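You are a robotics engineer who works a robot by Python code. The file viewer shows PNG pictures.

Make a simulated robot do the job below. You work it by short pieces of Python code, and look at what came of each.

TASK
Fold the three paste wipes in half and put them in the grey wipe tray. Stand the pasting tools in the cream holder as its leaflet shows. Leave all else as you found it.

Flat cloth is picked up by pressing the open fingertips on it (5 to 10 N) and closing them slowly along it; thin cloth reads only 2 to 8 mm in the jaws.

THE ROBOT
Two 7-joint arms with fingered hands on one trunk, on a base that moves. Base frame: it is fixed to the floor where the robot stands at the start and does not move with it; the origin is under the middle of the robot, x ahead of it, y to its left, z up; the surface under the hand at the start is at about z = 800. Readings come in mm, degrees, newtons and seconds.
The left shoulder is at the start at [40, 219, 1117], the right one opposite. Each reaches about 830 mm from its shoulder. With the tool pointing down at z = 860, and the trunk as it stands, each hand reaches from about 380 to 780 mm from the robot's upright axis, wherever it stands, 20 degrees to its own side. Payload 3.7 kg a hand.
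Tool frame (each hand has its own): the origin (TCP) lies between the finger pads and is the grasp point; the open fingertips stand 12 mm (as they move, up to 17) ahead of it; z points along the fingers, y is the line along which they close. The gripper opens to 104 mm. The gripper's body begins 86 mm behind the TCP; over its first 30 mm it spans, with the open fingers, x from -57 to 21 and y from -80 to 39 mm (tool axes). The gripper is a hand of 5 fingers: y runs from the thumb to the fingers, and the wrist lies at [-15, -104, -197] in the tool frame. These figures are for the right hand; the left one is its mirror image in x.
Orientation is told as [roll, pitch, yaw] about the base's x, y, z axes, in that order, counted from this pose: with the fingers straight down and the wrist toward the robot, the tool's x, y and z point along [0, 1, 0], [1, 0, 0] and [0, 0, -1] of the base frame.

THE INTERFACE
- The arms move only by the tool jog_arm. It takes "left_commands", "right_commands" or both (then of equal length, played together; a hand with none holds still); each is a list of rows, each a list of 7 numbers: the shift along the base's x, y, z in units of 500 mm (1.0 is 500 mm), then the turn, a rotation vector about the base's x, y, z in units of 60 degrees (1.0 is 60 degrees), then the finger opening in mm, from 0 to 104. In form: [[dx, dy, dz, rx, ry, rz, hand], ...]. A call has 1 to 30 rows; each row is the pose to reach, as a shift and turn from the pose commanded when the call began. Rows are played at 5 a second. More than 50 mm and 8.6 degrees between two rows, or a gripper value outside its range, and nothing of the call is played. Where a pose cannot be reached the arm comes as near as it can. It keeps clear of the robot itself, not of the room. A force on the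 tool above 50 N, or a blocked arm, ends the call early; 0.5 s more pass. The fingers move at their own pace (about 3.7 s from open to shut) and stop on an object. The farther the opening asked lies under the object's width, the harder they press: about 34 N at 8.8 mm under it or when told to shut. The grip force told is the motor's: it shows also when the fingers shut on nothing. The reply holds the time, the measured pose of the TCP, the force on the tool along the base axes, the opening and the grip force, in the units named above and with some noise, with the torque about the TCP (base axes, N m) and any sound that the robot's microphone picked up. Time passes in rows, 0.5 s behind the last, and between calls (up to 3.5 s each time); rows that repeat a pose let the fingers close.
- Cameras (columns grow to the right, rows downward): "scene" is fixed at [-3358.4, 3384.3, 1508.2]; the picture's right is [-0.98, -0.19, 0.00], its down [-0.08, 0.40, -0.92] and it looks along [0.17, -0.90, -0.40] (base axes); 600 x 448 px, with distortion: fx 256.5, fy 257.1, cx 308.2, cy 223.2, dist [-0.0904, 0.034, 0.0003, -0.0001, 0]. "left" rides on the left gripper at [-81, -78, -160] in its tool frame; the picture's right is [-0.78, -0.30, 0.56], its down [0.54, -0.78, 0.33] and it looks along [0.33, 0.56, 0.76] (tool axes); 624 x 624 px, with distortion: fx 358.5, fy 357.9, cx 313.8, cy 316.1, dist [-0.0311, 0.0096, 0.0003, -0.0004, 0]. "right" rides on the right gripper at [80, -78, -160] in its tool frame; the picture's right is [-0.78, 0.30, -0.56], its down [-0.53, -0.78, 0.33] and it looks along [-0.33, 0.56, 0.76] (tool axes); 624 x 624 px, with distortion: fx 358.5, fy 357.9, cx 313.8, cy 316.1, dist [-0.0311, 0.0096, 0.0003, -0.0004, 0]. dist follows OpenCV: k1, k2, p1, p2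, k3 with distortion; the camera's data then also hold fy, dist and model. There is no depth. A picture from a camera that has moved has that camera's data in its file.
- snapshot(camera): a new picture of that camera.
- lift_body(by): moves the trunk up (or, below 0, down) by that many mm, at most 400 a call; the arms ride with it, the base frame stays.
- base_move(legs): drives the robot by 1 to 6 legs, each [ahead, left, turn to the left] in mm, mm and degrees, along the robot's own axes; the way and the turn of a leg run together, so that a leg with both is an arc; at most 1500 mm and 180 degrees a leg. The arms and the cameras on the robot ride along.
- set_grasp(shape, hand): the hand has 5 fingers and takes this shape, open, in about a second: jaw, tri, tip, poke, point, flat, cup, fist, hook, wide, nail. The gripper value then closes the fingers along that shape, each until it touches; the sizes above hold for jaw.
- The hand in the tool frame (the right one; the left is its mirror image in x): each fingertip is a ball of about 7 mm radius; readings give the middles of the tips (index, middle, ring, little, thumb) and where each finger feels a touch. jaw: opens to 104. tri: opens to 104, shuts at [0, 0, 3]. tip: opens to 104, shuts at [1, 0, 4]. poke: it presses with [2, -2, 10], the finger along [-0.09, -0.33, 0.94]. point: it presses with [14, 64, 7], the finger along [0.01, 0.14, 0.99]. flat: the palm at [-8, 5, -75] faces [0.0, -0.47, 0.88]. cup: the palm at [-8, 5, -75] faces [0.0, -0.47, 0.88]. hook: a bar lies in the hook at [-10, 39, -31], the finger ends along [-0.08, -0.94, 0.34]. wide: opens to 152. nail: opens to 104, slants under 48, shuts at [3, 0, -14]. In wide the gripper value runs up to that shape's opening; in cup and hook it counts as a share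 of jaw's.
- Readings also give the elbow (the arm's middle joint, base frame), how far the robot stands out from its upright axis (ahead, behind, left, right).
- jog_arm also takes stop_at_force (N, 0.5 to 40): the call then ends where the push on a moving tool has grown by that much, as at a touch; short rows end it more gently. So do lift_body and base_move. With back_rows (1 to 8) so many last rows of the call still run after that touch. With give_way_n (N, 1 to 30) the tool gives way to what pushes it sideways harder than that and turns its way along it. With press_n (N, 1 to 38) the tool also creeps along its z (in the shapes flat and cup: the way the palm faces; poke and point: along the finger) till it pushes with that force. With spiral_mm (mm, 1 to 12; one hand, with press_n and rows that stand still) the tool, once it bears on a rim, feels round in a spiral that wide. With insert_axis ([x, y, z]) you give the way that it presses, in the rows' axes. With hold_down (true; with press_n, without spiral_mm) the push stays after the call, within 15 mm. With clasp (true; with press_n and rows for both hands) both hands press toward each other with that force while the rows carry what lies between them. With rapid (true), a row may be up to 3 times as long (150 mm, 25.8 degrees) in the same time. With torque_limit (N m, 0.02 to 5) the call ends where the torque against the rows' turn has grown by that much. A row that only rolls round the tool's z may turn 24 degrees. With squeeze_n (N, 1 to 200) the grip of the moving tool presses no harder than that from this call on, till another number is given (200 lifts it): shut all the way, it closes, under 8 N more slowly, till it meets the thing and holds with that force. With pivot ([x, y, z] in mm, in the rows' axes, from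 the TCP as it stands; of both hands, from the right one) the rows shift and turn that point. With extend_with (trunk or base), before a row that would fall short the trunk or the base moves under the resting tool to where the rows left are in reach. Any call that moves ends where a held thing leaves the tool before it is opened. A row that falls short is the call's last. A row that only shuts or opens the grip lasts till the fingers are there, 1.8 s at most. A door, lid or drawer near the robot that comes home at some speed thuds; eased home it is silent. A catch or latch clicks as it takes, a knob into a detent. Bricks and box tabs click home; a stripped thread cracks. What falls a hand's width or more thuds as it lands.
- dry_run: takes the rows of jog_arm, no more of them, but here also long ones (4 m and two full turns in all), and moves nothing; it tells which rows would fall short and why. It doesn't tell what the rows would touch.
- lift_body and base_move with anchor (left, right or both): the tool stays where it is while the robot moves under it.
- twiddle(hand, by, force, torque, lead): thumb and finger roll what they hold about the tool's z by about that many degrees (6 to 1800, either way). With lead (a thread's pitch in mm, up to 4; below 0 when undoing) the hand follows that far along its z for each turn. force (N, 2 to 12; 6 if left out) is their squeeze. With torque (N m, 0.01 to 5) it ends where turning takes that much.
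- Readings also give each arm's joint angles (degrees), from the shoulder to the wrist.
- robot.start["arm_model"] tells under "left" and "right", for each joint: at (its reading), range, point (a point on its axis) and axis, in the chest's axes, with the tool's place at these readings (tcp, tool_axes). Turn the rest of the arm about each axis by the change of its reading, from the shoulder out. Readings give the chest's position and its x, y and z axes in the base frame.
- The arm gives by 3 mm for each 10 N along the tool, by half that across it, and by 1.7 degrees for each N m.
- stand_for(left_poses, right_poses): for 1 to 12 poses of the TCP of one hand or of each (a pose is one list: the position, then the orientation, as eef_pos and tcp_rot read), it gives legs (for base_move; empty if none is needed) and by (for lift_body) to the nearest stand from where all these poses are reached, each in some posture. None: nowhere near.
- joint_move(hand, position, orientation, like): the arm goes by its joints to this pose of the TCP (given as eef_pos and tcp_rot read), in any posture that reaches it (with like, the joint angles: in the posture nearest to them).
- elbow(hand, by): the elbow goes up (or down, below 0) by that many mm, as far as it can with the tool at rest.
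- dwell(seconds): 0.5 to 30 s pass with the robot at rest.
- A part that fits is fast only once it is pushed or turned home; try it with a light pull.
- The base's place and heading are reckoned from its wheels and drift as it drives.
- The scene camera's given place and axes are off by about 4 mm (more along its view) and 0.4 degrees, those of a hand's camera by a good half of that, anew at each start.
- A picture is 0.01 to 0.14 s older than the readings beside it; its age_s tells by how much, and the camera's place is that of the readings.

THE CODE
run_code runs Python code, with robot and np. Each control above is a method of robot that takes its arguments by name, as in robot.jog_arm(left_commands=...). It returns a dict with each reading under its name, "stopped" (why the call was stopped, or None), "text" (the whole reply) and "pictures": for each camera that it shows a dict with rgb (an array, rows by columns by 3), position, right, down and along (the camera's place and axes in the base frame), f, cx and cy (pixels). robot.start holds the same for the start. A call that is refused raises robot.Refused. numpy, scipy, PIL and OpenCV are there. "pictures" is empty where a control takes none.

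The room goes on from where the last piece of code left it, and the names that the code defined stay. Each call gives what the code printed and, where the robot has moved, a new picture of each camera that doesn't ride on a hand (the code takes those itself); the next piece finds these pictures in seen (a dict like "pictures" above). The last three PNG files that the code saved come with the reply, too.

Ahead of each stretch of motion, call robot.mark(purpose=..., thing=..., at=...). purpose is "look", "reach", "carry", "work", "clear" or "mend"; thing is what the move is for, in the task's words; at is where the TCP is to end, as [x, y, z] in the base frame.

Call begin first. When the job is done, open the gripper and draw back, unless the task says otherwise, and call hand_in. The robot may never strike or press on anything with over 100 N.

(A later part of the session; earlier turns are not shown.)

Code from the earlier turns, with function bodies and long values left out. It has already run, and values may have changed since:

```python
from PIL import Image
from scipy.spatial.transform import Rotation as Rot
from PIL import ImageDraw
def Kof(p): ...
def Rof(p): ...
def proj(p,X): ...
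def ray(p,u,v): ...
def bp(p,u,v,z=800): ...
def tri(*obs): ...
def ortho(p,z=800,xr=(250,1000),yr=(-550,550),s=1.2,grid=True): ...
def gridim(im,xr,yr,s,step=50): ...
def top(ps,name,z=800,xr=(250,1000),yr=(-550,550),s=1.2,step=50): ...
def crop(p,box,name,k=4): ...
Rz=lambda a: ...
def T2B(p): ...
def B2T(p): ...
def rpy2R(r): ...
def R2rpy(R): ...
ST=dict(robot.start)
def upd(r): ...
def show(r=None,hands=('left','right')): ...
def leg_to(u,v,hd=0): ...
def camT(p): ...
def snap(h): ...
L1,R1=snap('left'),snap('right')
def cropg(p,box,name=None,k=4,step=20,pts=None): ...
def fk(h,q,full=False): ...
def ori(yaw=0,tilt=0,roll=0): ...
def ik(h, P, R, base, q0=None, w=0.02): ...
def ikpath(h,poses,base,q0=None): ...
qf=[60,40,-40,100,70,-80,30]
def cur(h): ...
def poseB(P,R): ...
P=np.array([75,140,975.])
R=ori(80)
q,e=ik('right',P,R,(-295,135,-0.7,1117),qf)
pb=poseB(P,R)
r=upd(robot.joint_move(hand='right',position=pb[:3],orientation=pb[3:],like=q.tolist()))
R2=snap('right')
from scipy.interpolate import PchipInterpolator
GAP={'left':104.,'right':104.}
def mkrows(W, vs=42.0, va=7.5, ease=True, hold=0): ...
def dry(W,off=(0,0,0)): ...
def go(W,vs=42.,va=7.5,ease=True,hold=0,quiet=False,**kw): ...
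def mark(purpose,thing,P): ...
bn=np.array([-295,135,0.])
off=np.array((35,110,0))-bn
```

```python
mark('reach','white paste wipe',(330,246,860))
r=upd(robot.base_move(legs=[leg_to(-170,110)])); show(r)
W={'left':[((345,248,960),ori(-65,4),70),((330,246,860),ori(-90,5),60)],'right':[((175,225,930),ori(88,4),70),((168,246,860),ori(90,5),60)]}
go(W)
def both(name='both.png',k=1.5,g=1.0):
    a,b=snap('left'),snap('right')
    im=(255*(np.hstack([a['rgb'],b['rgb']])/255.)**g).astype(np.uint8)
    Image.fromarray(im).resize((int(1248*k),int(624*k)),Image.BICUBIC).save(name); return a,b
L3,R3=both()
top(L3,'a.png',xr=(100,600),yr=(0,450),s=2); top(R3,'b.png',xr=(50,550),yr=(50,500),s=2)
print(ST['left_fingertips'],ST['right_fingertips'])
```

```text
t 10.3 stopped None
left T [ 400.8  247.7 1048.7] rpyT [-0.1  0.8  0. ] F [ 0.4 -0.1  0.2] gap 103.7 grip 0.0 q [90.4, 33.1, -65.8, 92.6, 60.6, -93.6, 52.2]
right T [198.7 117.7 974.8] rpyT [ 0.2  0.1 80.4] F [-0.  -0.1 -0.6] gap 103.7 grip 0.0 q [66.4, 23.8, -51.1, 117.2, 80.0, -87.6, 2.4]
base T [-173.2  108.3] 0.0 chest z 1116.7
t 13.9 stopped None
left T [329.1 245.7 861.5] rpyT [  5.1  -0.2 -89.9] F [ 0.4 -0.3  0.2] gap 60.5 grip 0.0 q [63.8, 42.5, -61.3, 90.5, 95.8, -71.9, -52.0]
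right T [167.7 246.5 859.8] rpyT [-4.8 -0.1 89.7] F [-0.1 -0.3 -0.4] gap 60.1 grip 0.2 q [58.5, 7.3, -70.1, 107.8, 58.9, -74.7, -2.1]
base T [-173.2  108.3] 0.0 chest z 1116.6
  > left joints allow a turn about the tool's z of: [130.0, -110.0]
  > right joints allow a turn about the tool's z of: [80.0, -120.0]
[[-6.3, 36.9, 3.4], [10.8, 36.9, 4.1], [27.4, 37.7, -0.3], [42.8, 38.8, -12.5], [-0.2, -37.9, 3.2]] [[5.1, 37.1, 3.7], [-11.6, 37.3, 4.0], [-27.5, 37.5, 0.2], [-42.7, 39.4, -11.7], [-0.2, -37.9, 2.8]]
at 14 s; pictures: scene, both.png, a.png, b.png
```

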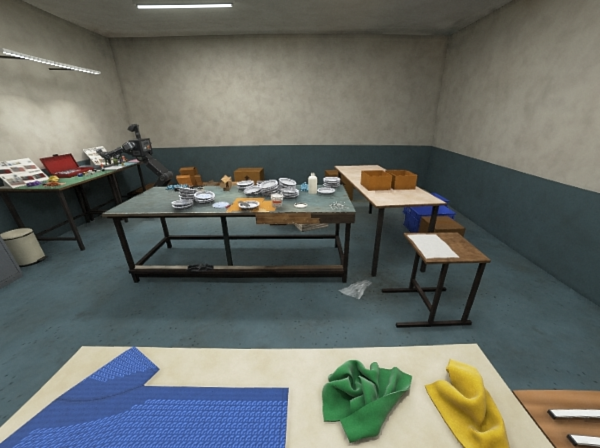

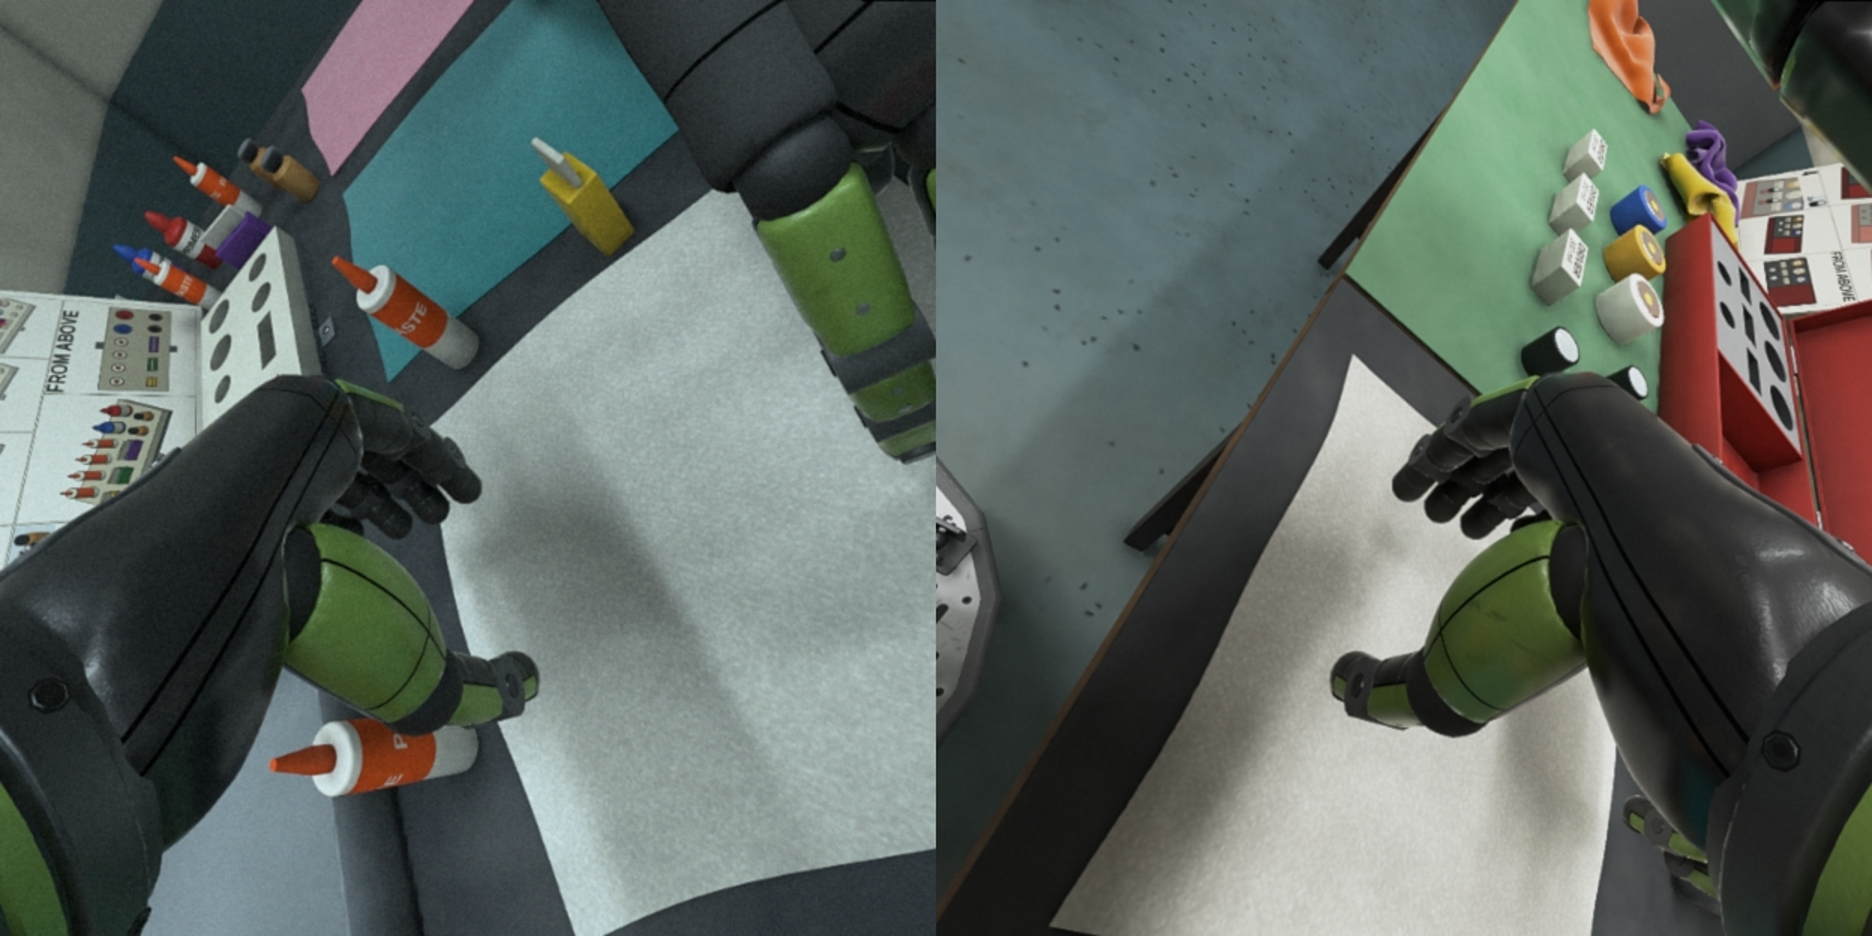

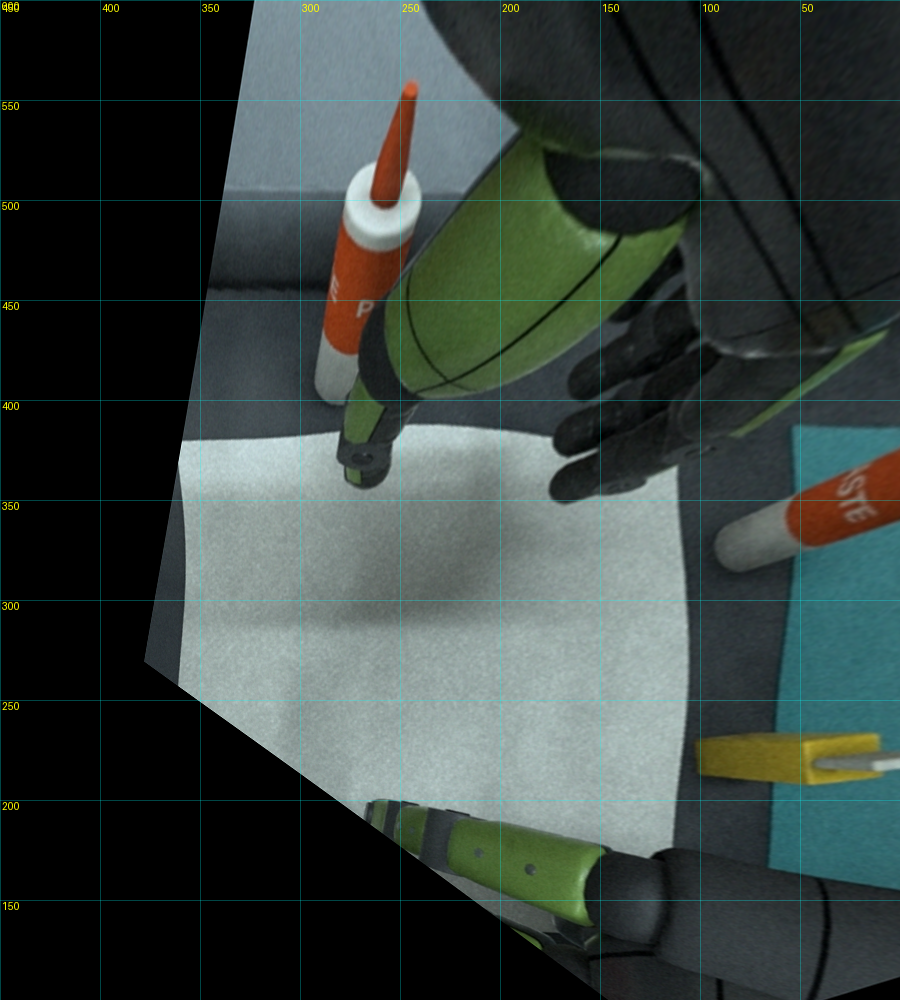

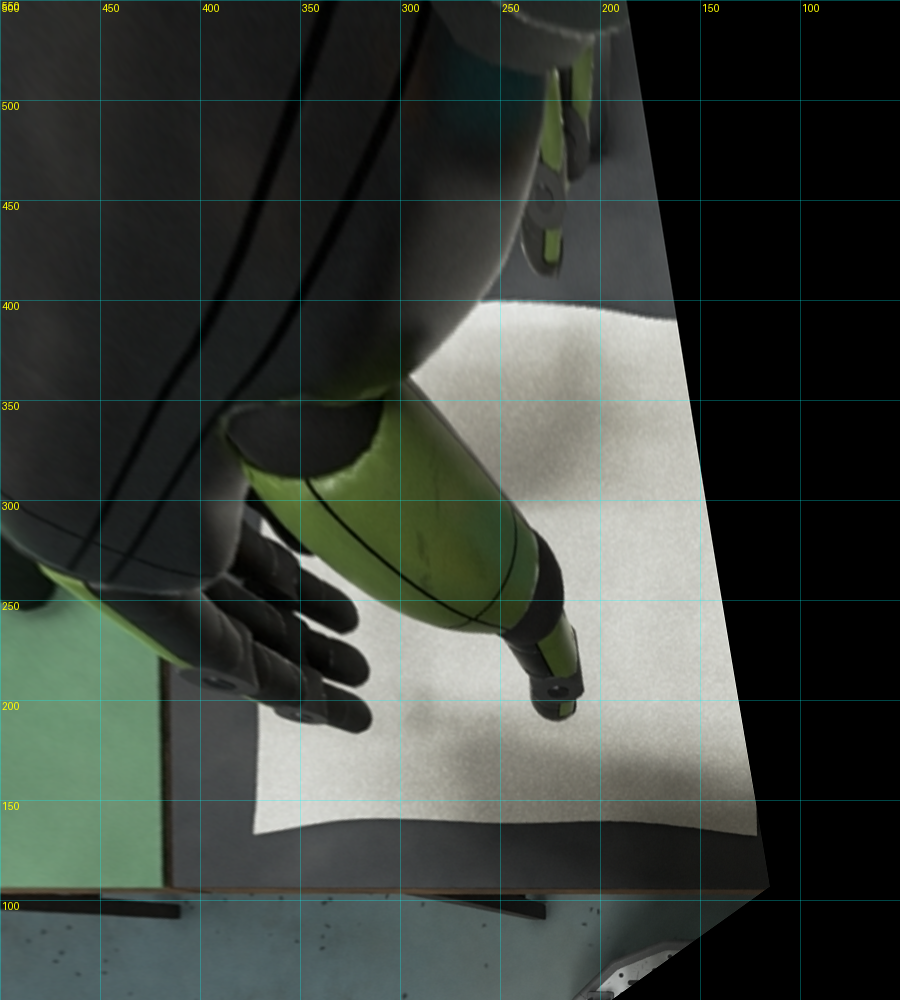

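```python
def tips(h):
    P,R=cur(h); return P+np.array(ST[h+'_fingertips'])@R.T
def bright(p,g=0.6): return {**p,'rgb':(255*(p['rgb']/255.)**g).astype(np.uint8)}
def circ(I,p,box,k,C,r=7,col=(255,0,255)):
    d=ImageDraw.Draw(I)
    for c in C:
        dv=c-p['position']; dv/=np.linalg.norm(dv); a=np.cross(dv,[0.3,0.2,1]); a/=np.linalg.norm(a); b=np.cross(dv,a)
        t=np.linspace(0,2*np.pi,40); uv=proj(p,c+r*(np.outer(np.cos(t),a)+np.outer(np.sin(t),b)))
        d.line([((u-box[0]+.5)*k,(v-box[1]+.5)*k) for u,v in uv],fill=col)
    return I
bx=(220,270,390,500); A=circ(cropg(bright(L3),bx,k=5),L3,bx,5,tips('left'))
bx=(234,270,404,500); B=circ(cropg(bright(R3),bx,k=5),R3,bx,5,tips('right'))
Image.fromarray(np.hstack([A,B])).save('a.png')
bx=(430,500,560,624); circ(cropg(bright(R3),bx,k=6),R3,bx,6,tips('left')).save('b.png')
```

```text
at 14 s; pictures: a.png, b.png
```

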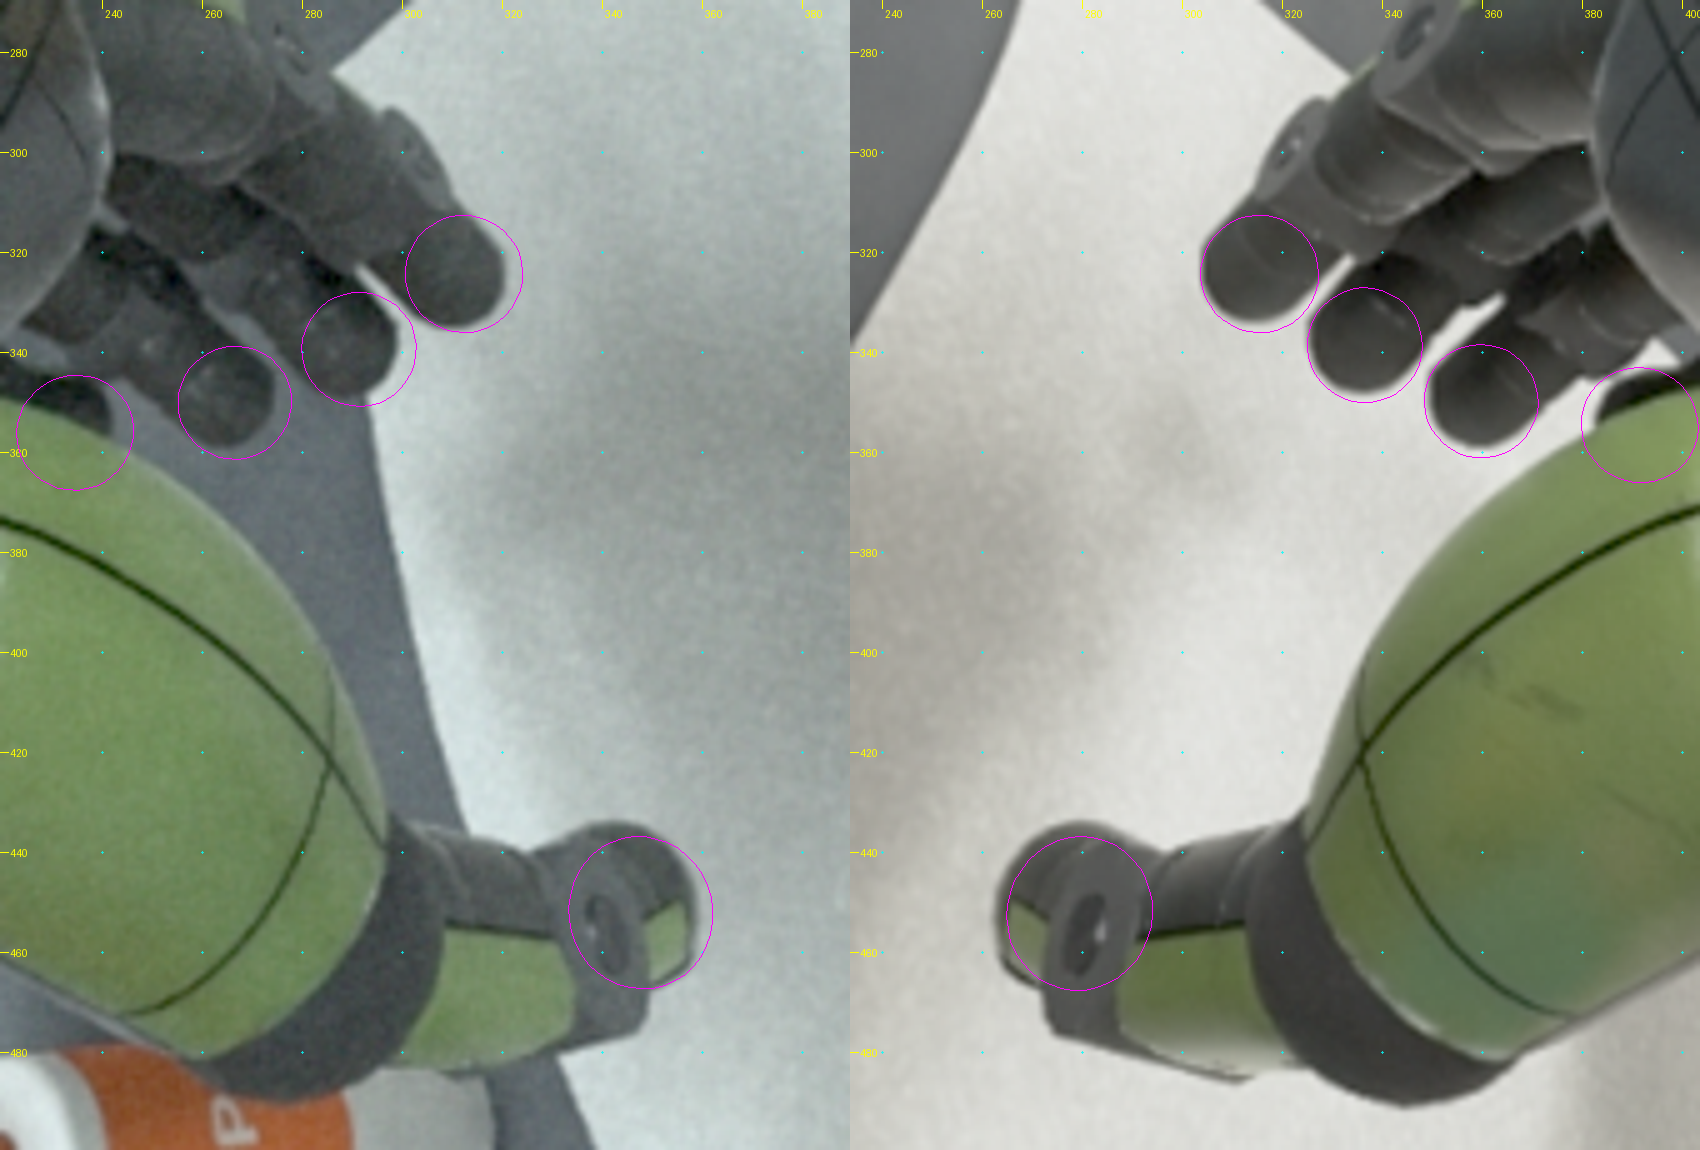

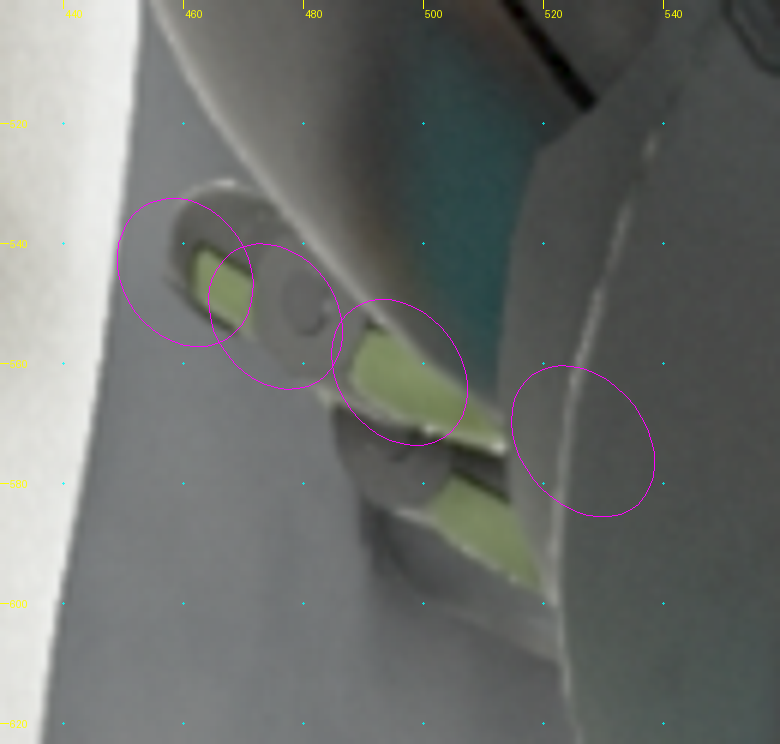

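```python
def pinch(hs,g0=60,n0=5,nc=14,n1=4,F=7):
    gs=[g0]*n0+list(np.linspace(g0,0,nc+1)[1:])+[0]*n1
    r=upd(robot.jog_arm(**{h+'_commands':[[0,0,0,0,0,0,float(g)] for g in gs] for h in hs},press_n=F))
    for h in hs: GAP[h]=0
    show(r,hs); return r
mark('reach','white paste wipe',(330,238,812))
go({'left':[((332,238,819),ori(-90,5),60)],'right':[((166,246,819),ori(90,5),60)]},vs=20)
mark('work','white paste wipe',(330,238,811))
r=pinch(['left','right'])
a,b=both()
```

```text
t 15.0 stopped None
left T [331.7 237.6 818.9] rpyT [  4.9   0.3 -90. ] F [0.1 0.1 0.1] gap 60.5 grip 0.0 q [60.1, 40.2, -62.7, 87.5, 93.1, -68.6, -54.6]
right T [166.2 245.6 819.1] rpyT [-5.2  0.1 90.2] F [-0.1 -0.1  0.1] gap 60.1 grip 0.0 q [54.7, 8.4, -73.2, 106.1, 55.4, -70.6, -4.9]
base T [-173.2  108.3] 0.0 chest z 1116.6
  > left joints allow a turn about the tool's z of: [130.0, -110.0]
  > right joints allow a turn about the tool's z of: [90.0, -120.0]
t 22.4 stopped stopped in row 19 (left hand): the held thing left the tool; the commanded pose is now the measured one
left T [333.1 236.1 810. ] rpyT [  4.8  -0.2 -90.2] F [-1.9  2.2  4.8] gap 0.0 grip 26.9 q [59.2, 39.5, -62.5, 86.0, 93.2, -68.1, -56.2]
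right T [167.5 247.7 813.5] rpyT [-5.1 -0.4 90.3] F [0.6 0.5 2. ] gap 2.7 grip 34.4 q [54.0, 8.6, -73.4, 105.2, 55.2, -69.4, -5.9]
base T [-173.3  108.3] 0.0 chest z 1116.7
  > left joints allow a turn about the tool's z of: [130.0, -100.0]
  > right joints allow a turn about the tool's z of: [90.0, -120.0]
  > stopped in row 19 (left hand): the held thing left the tool; the commanded pose is now the measured one
at 22 s; pictures: scene, both.png
```

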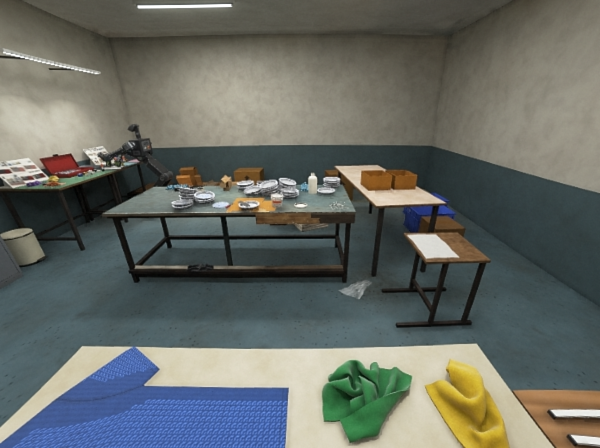

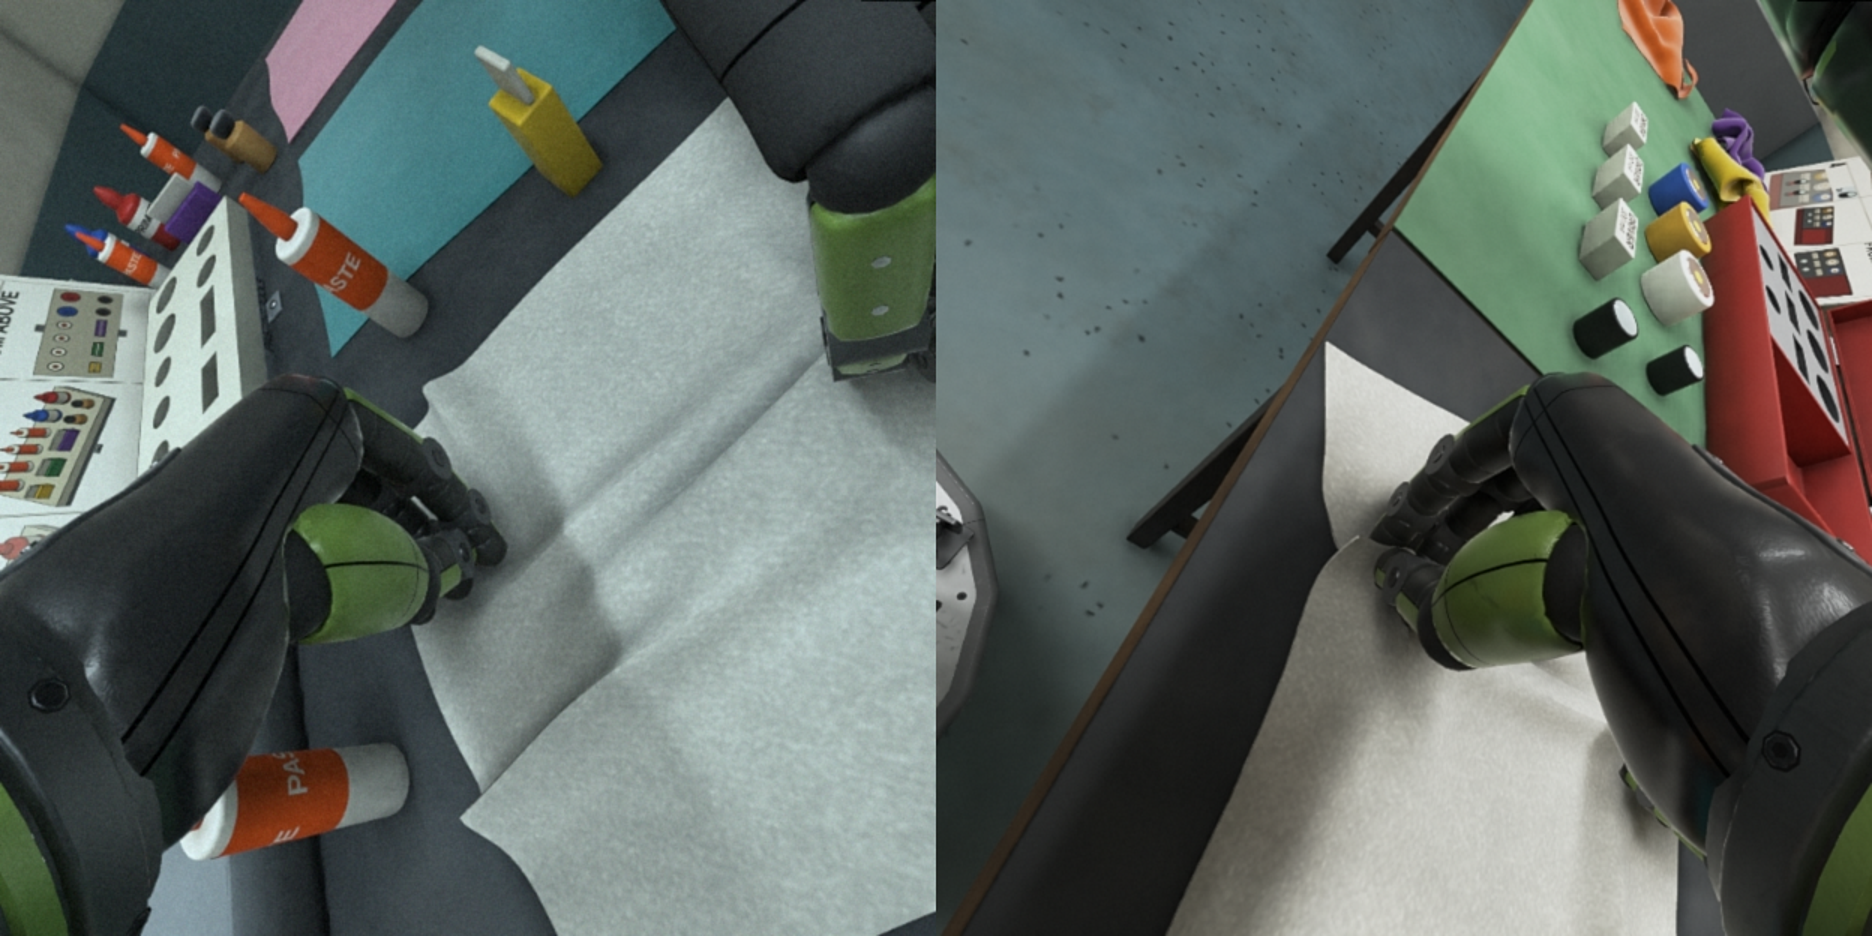

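```python
print(r['text'])
L4,R4=a,b
top(L4,'a.png',xr=(100,500),yr=(50,450),s=2.5); top(R4,'b.png',xr=(50,450),yr=(50,450),s=2.5)
bx=(220,270,420,470); A=circ(cropg(bright(L4),bx,k=4),L4,bx,4,tips('left'))
bx=(204,270,404,470); B=circ(cropg(bright(R4),bx,k=4),R4,bx,4,tips('right'))
Image.fromarray(np.hstack([A,B])).save('c.png')
```

```text
t: 22.4
left_eef_pos: [284.5, 292.8, 810.0]
left_tcp_rot: [4.8, -0.2, -79.7]
left_ft_force: [-2.3, 1.8, 4.8]
left_mean force: [-0.13, -1.57, 6.02]
left_torque: [0.04, 0.02, -0.01]
left_finger_gap: 0.0
left_grip_force: 26.9
left_shape: jaw
left_fingertips: [[-6.7, 6.7, 1.9], [12.0, 3.4, 4.0], [27.4, 0.0, 1.5], [43.7, 3.3, -12.2], [1.1, 12.4, -1.3]]
left_joint angles: [59.2, 39.5, -62.5, 86.0, 93.2, -68.1, -56.2]
left_elbow: [-1.0, 522.0, 994.0]
right_eef_pos: [119.6, 274.1, 813.5]
right_tcp_rot: [-5.1, -0.4, 100.8]
right_ft_force: [0.5, 0.6, 2.0]
right_mean force: [-0.18, 0.89, 6.44]
right_torque: [0.02, 0.01, 0.01]
right_finger_gap: 2.7
right_grip_force: 34.4
right_shape: jaw
right_fingertips: [[5.3, 11.8, 4.4], [-11.8, 6.3, 3.1], [-27.4, 4.5, 0.4], [-42.3, 6.7, -12.1], [1.1, 1.5, -0.8]]
right_joint angles: [54.0, 8.6, -73.4, 105.2, 55.2, -69.4, -5.9]
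right_elbow: [152.1, -114.8, 936.1]
left joints allow a turn about the tool's z of: [130.0, -100.0]
right joints allow a turn about the tool's z of: [90.0, -120.0]
trunk travel left (down, up): [-354.0, 117.0]
robot x, y, heading: [-190.1, 74.9, 10.5]
stands out: [560.0, 370.0, 490.0, 310.0]
chest position: [-186.4, 75.8, 1116.7]
chest axes: [[0.9836, 0.1804, -0.0012], [-0.1804, 0.9836, -0.0013], [0.001, 0.0015, 1.0]]
stopped in row 19 (left hand): the held thing left the tool; the commanded pose is now the measured one
at 22 s; pictures: a.png, b.png, c.png
```

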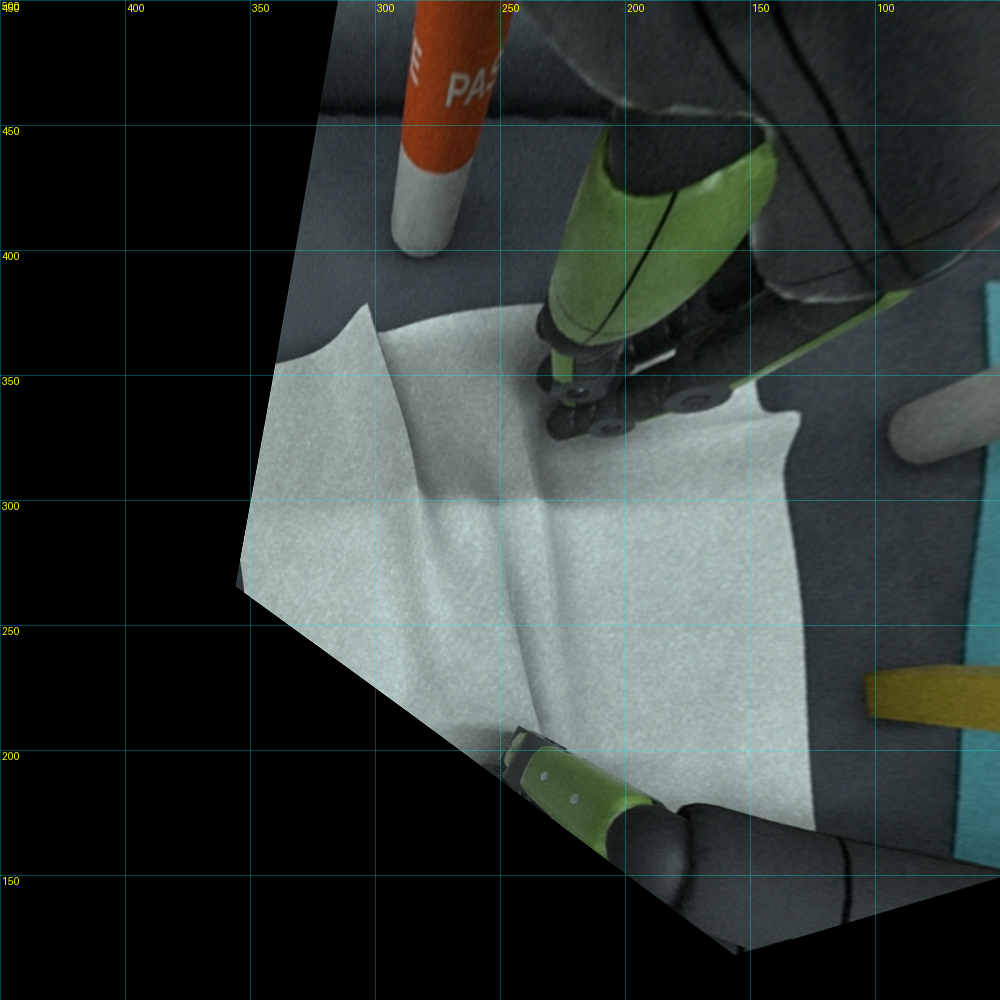

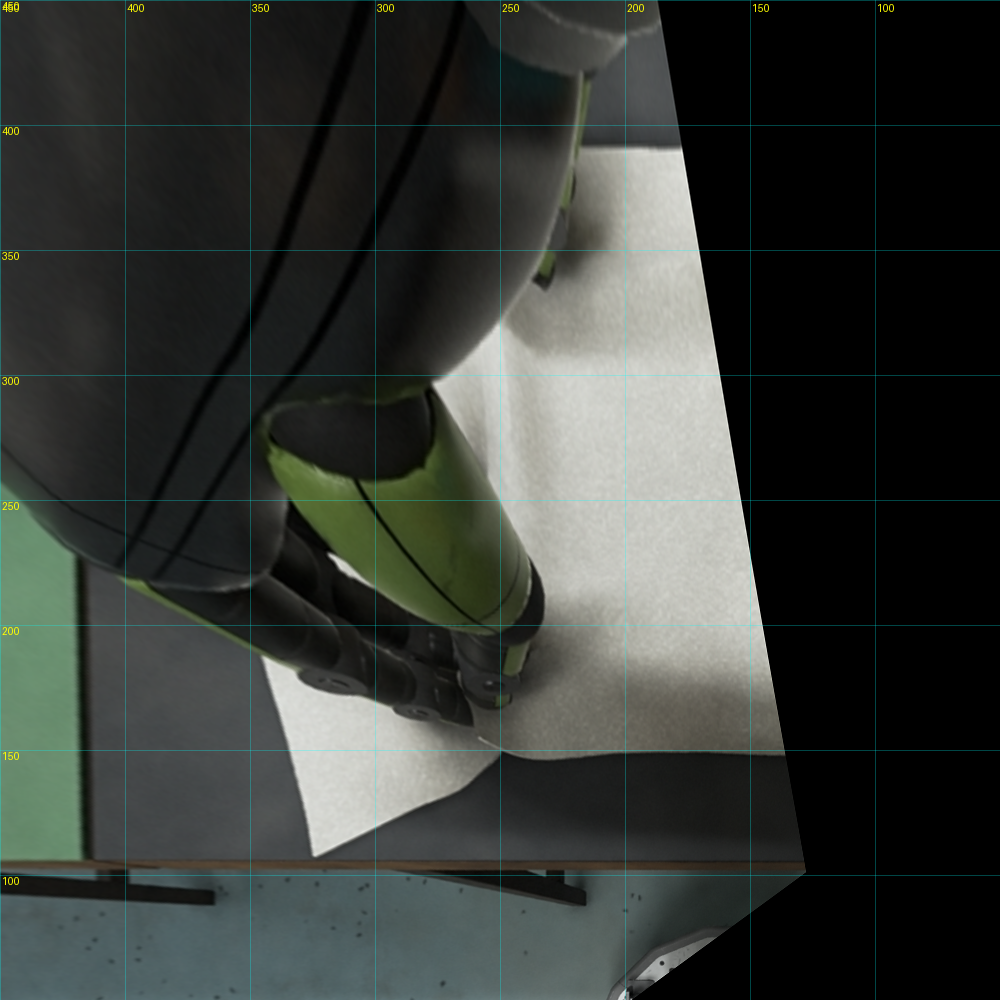

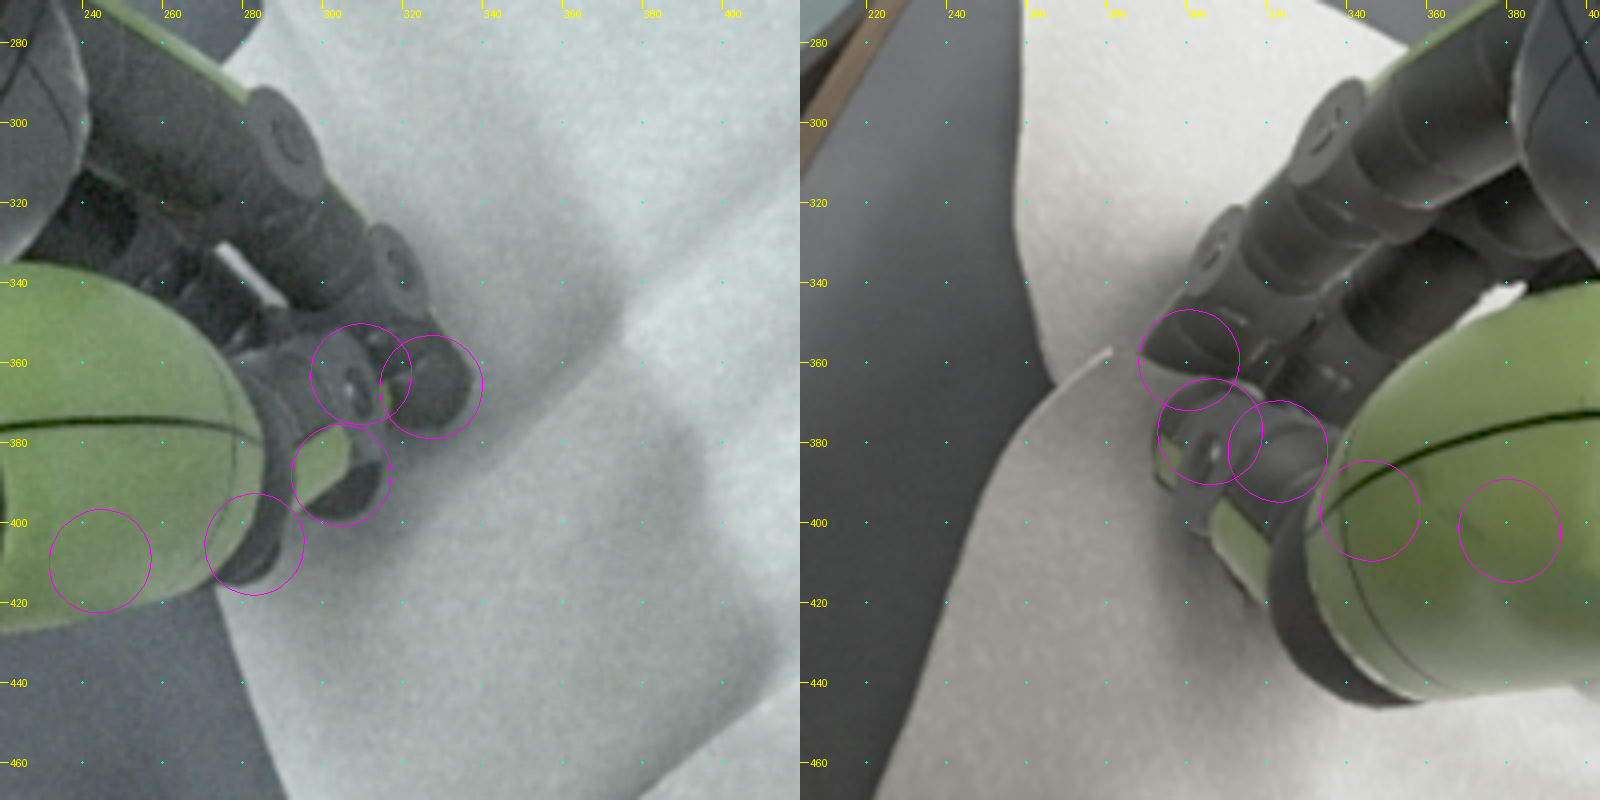

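```python
mark('mend','white paste wipe',(332,238,811))
gs=list(np.linspace(0,58,11)[1:])+[58]*4
r=upd(robot.jog_arm(**{h+'_commands':[[0,0,0,0,0,0,float(g)] for g in gs] for h in('left','right')},press_n=6))
GAP['left']=GAP['right']=58
print(r['text']); show()
for h in('left','right'): print(h,'torque T',np.round(B2T(ST[h+'_torque'])*1000),tips(h))
L5,R5=both()
top(L5,'a.png',xr=(100,500),yr=(50,450),s=2.5); top(R5,'b.png',xr=(50,450),yr=(50,450),s=2.5)
```

```text
t: 73.8
left_eef_pos: [284.5, 293.6, 808.8]
left_tcp_rot: [4.8, -0.3, -79.7]
left_ft_force: [-2.9, 1.8, 6.8]
left_mean force: [-0.78, 2.26, 6.02]
left_torque: [0.0, 0.07, -0.04]
left_finger_gap: 10.9
left_grip_force: 0.0
left_shape: jaw
left_fingertips: [[-4.7, 6.6, 2.6], [9.9, -6.2, -9.9], [28.4, 36.8, 1.0], [41.4, 38.8, -12.7], [1.3, 18.8, -12.6]]
left_joint angles: [58.4, 39.1, -61.5, 85.6, 92.7, -68.6, -56.5]
left_elbow: [-0.8, 520.9, 990.8]
right_eef_pos: [119.2, 274.9, 812.8]
right_tcp_rot: [-5.3, -0.3, 100.8]
right_ft_force: [0.0, 2.3, 5.5]
right_mean force: [-0.17, 0.47, 5.31]
right_torque: [-0.15, -0.01, 0.06]
right_finger_gap: 57.7
right_grip_force: 0.1
right_shape: jaw
right_fingertips: [[6.1, 39.4, 3.8], [-10.9, 36.5, 3.7], [-27.0, 35.6, 1.2], [-42.5, 39.4, -12.1], [-0.3, -34.8, 2.6]]
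right_joint angles: [53.9, 8.4, -73.4, 105.0, 55.0, -69.5, -6.0]
right_elbow: [150.9, -114.0, 935.0]
left joints allow a turn about the tool's z of: [130.0, -100.0]
right joints allow a turn about the tool's z of: [90.0, -120.0]
trunk travel left (down, up): [-354.0, 117.0]
robot x, y, heading: [-190.1, 74.9, 10.5]
stands out: [560.0, 370.0, 480.0, 310.0]
chest position: [-187.0, 76.0, 1116.5]
chest axes: [[0.9836, 0.1804, -0.0006], [-0.1804, 0.9836, -0.0016], [0.0003, 0.0017, 1.0]]
t 73.8 stopped None
left T [333.2 236.8 808.8] rpyT [  4.8  -0.3 -90.2] F [-2.5  2.3  6.8] gap 10.9 grip 0.0 q [58.4, 39.1, -61.5, 85.6, 92.7, -68.6, -56.5]
right T [167.3 248.6 812.8] rpyT [-5.3 -0.3 90.3] F [0.4 2.3 5.5] gap 57.7 grip 0.1 q [53.9, 8.4, -73.4, 105.0, 55.0, -69.5, -6.0]
base T [-173.3  108.3] 0.0 chest z 1116.5
left torque T [ 13.  69. -40.] [[328.8 230.2 805.9]
 [342.3 243.1 819.5]
 [361.5 199.9 810.4]
 [373.3 198.  825.1]
 [333.4 218.1 821.6]]
right torque T [-149.   18.   60.] [[161.4 288.  808.7]
 [178.3 285.1 810.3]
 [194.1 284.3 814.3]
 [208.3 288.1 829. ]
 [168.  213.8 810.1]]
at 74 s; pictures: scene, both.png, a.png, b.png
```

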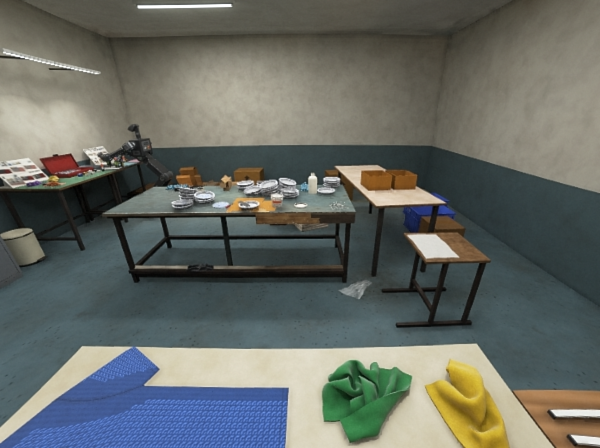

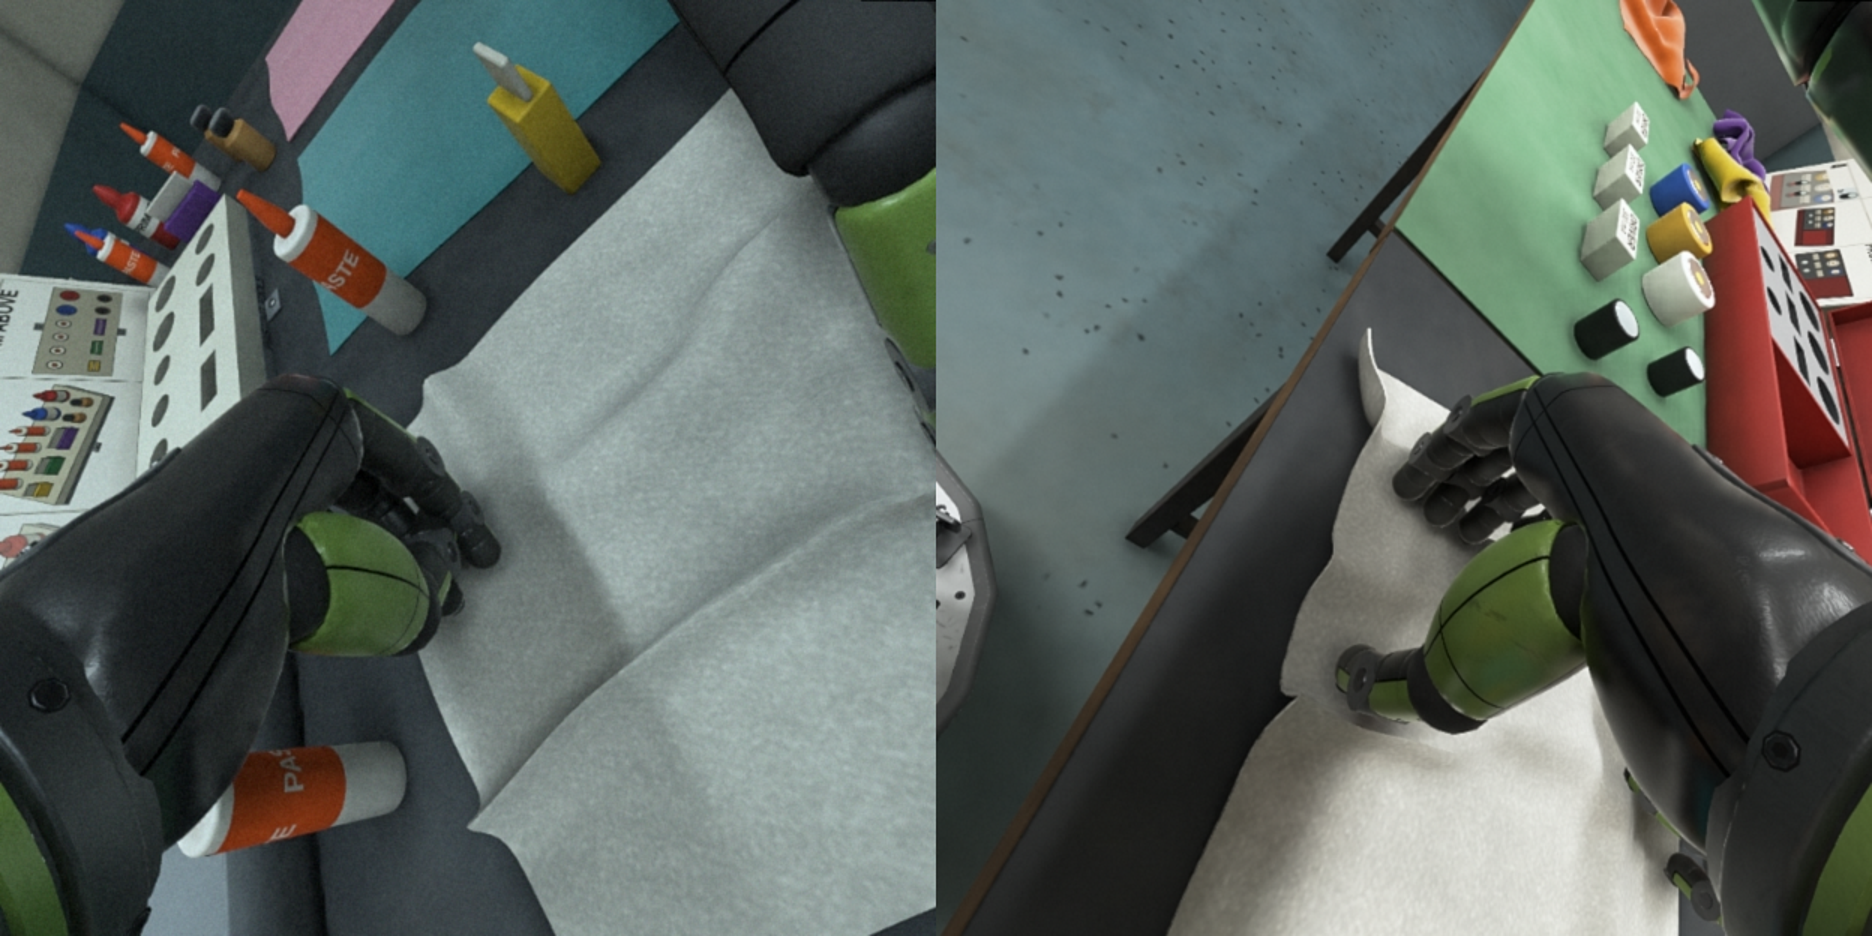

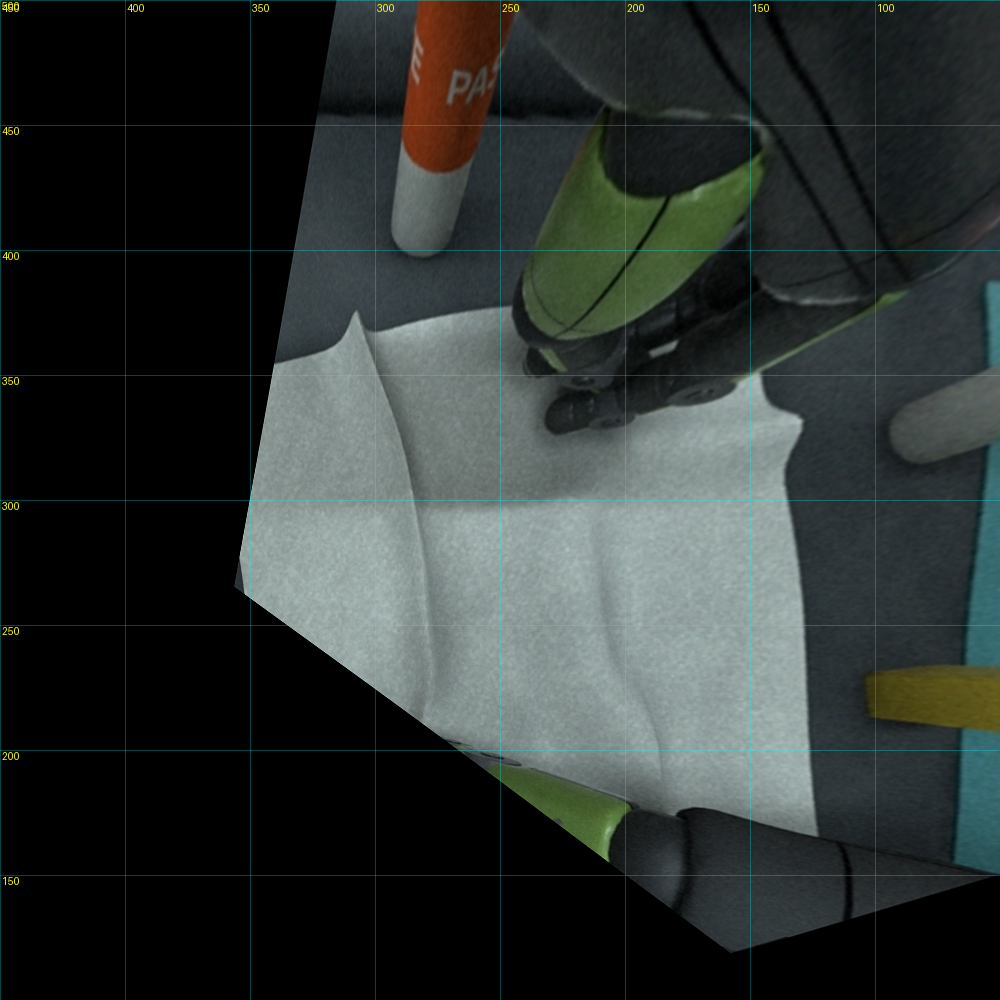

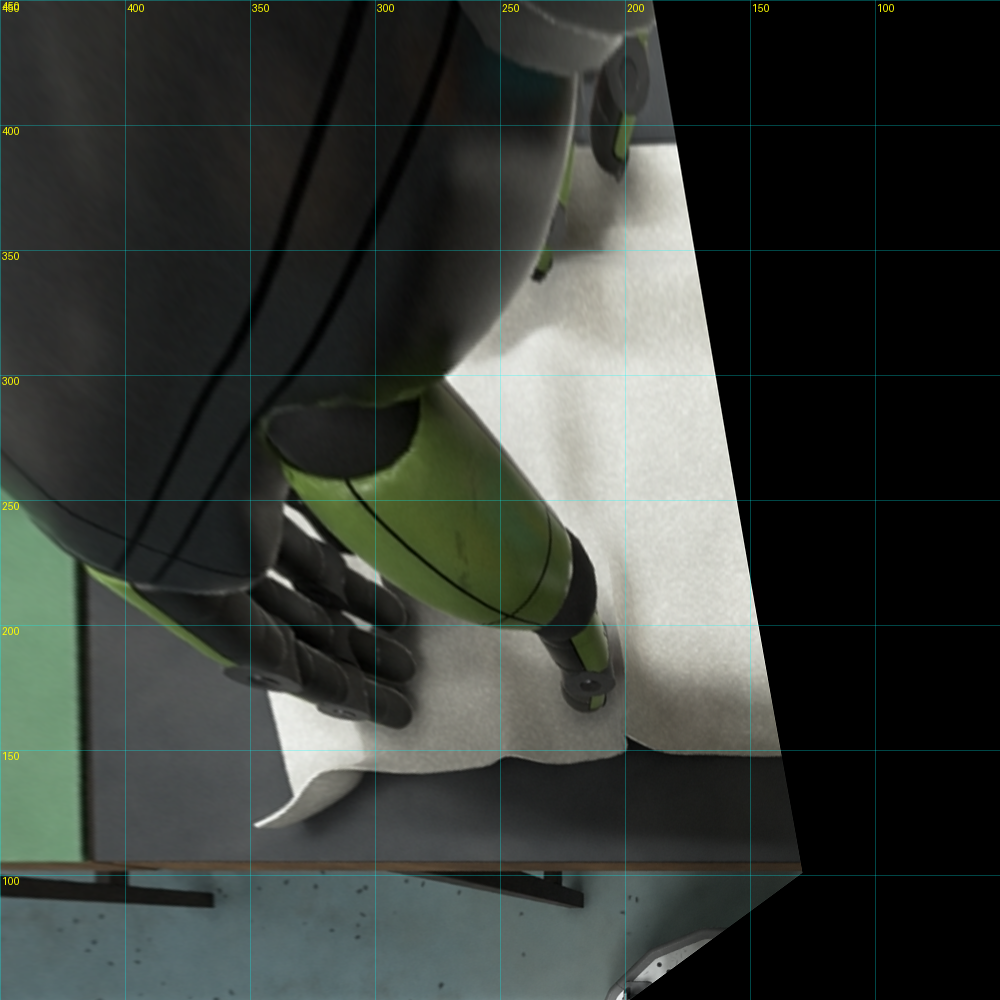

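```python
mark('mend','left hand',(325,250,850))
go({'left':[((325,250,850),None,58)]},vs=20)
print(ST['left_fingertips'])
if ST['left_finger_gap']<45:
    r=upd(robot.jog_arm(left_commands=[[0,0,0,0,0,0,104]]*2)); GAP['left']=104; show(r,['left'])
print(ST['left_fingertips'])
a,b=both()
```

```text
t 75.6 stopped None
left T [325.6 249.  847.7] rpyT [  4.8  -0.2 -90.2] F [-0.3 -0.4 -0.4] gap 43.7 grip 0.1 q [60.8, 42.4, -59.4, 90.3, 94.5, -72.1, -53.3]
base T [-173.2  108.2] 0.0 chest z 1116.5
  > right_touch: [[8.6, 38.4, 11.6], -, -, -, -]
  > left joints allow a turn about the tool's z of: [130.0, -130.0]
[[-7.1, 37.3, 4.4], [12.0, 31.8, 3.1], [28.4, 36.8, 1.0], [41.4, 38.8, -12.7], [1.4, -30.8, 2.6]]
t 77.4 stopped None
left T [325.2 248.6 847.3] rpyT [  4.8  -0.2 -90.2] F [-0.2 -0.4 -0.4] gap 96.3 grip 0.1 q [60.7, 42.4, -59.4, 90.3, 94.6, -72.1, -53.4]
base T [-173.2  108.2] 0.0 chest z 1116.5
  > right_touch: [[9.6, 38.3, 11.3], -, -, -, -]
  > left joints allow a turn about the tool's z of: [130.0, -130.0]
[[-6.3, 58.8, 3.1], [10.9, 59.0, 3.8], [26.5, 59.3, 0.7], [43.3, 57.1, -19.6], [-0.1, -58.8, 2.0]]
at 78 s; pictures: scene, both.png
```

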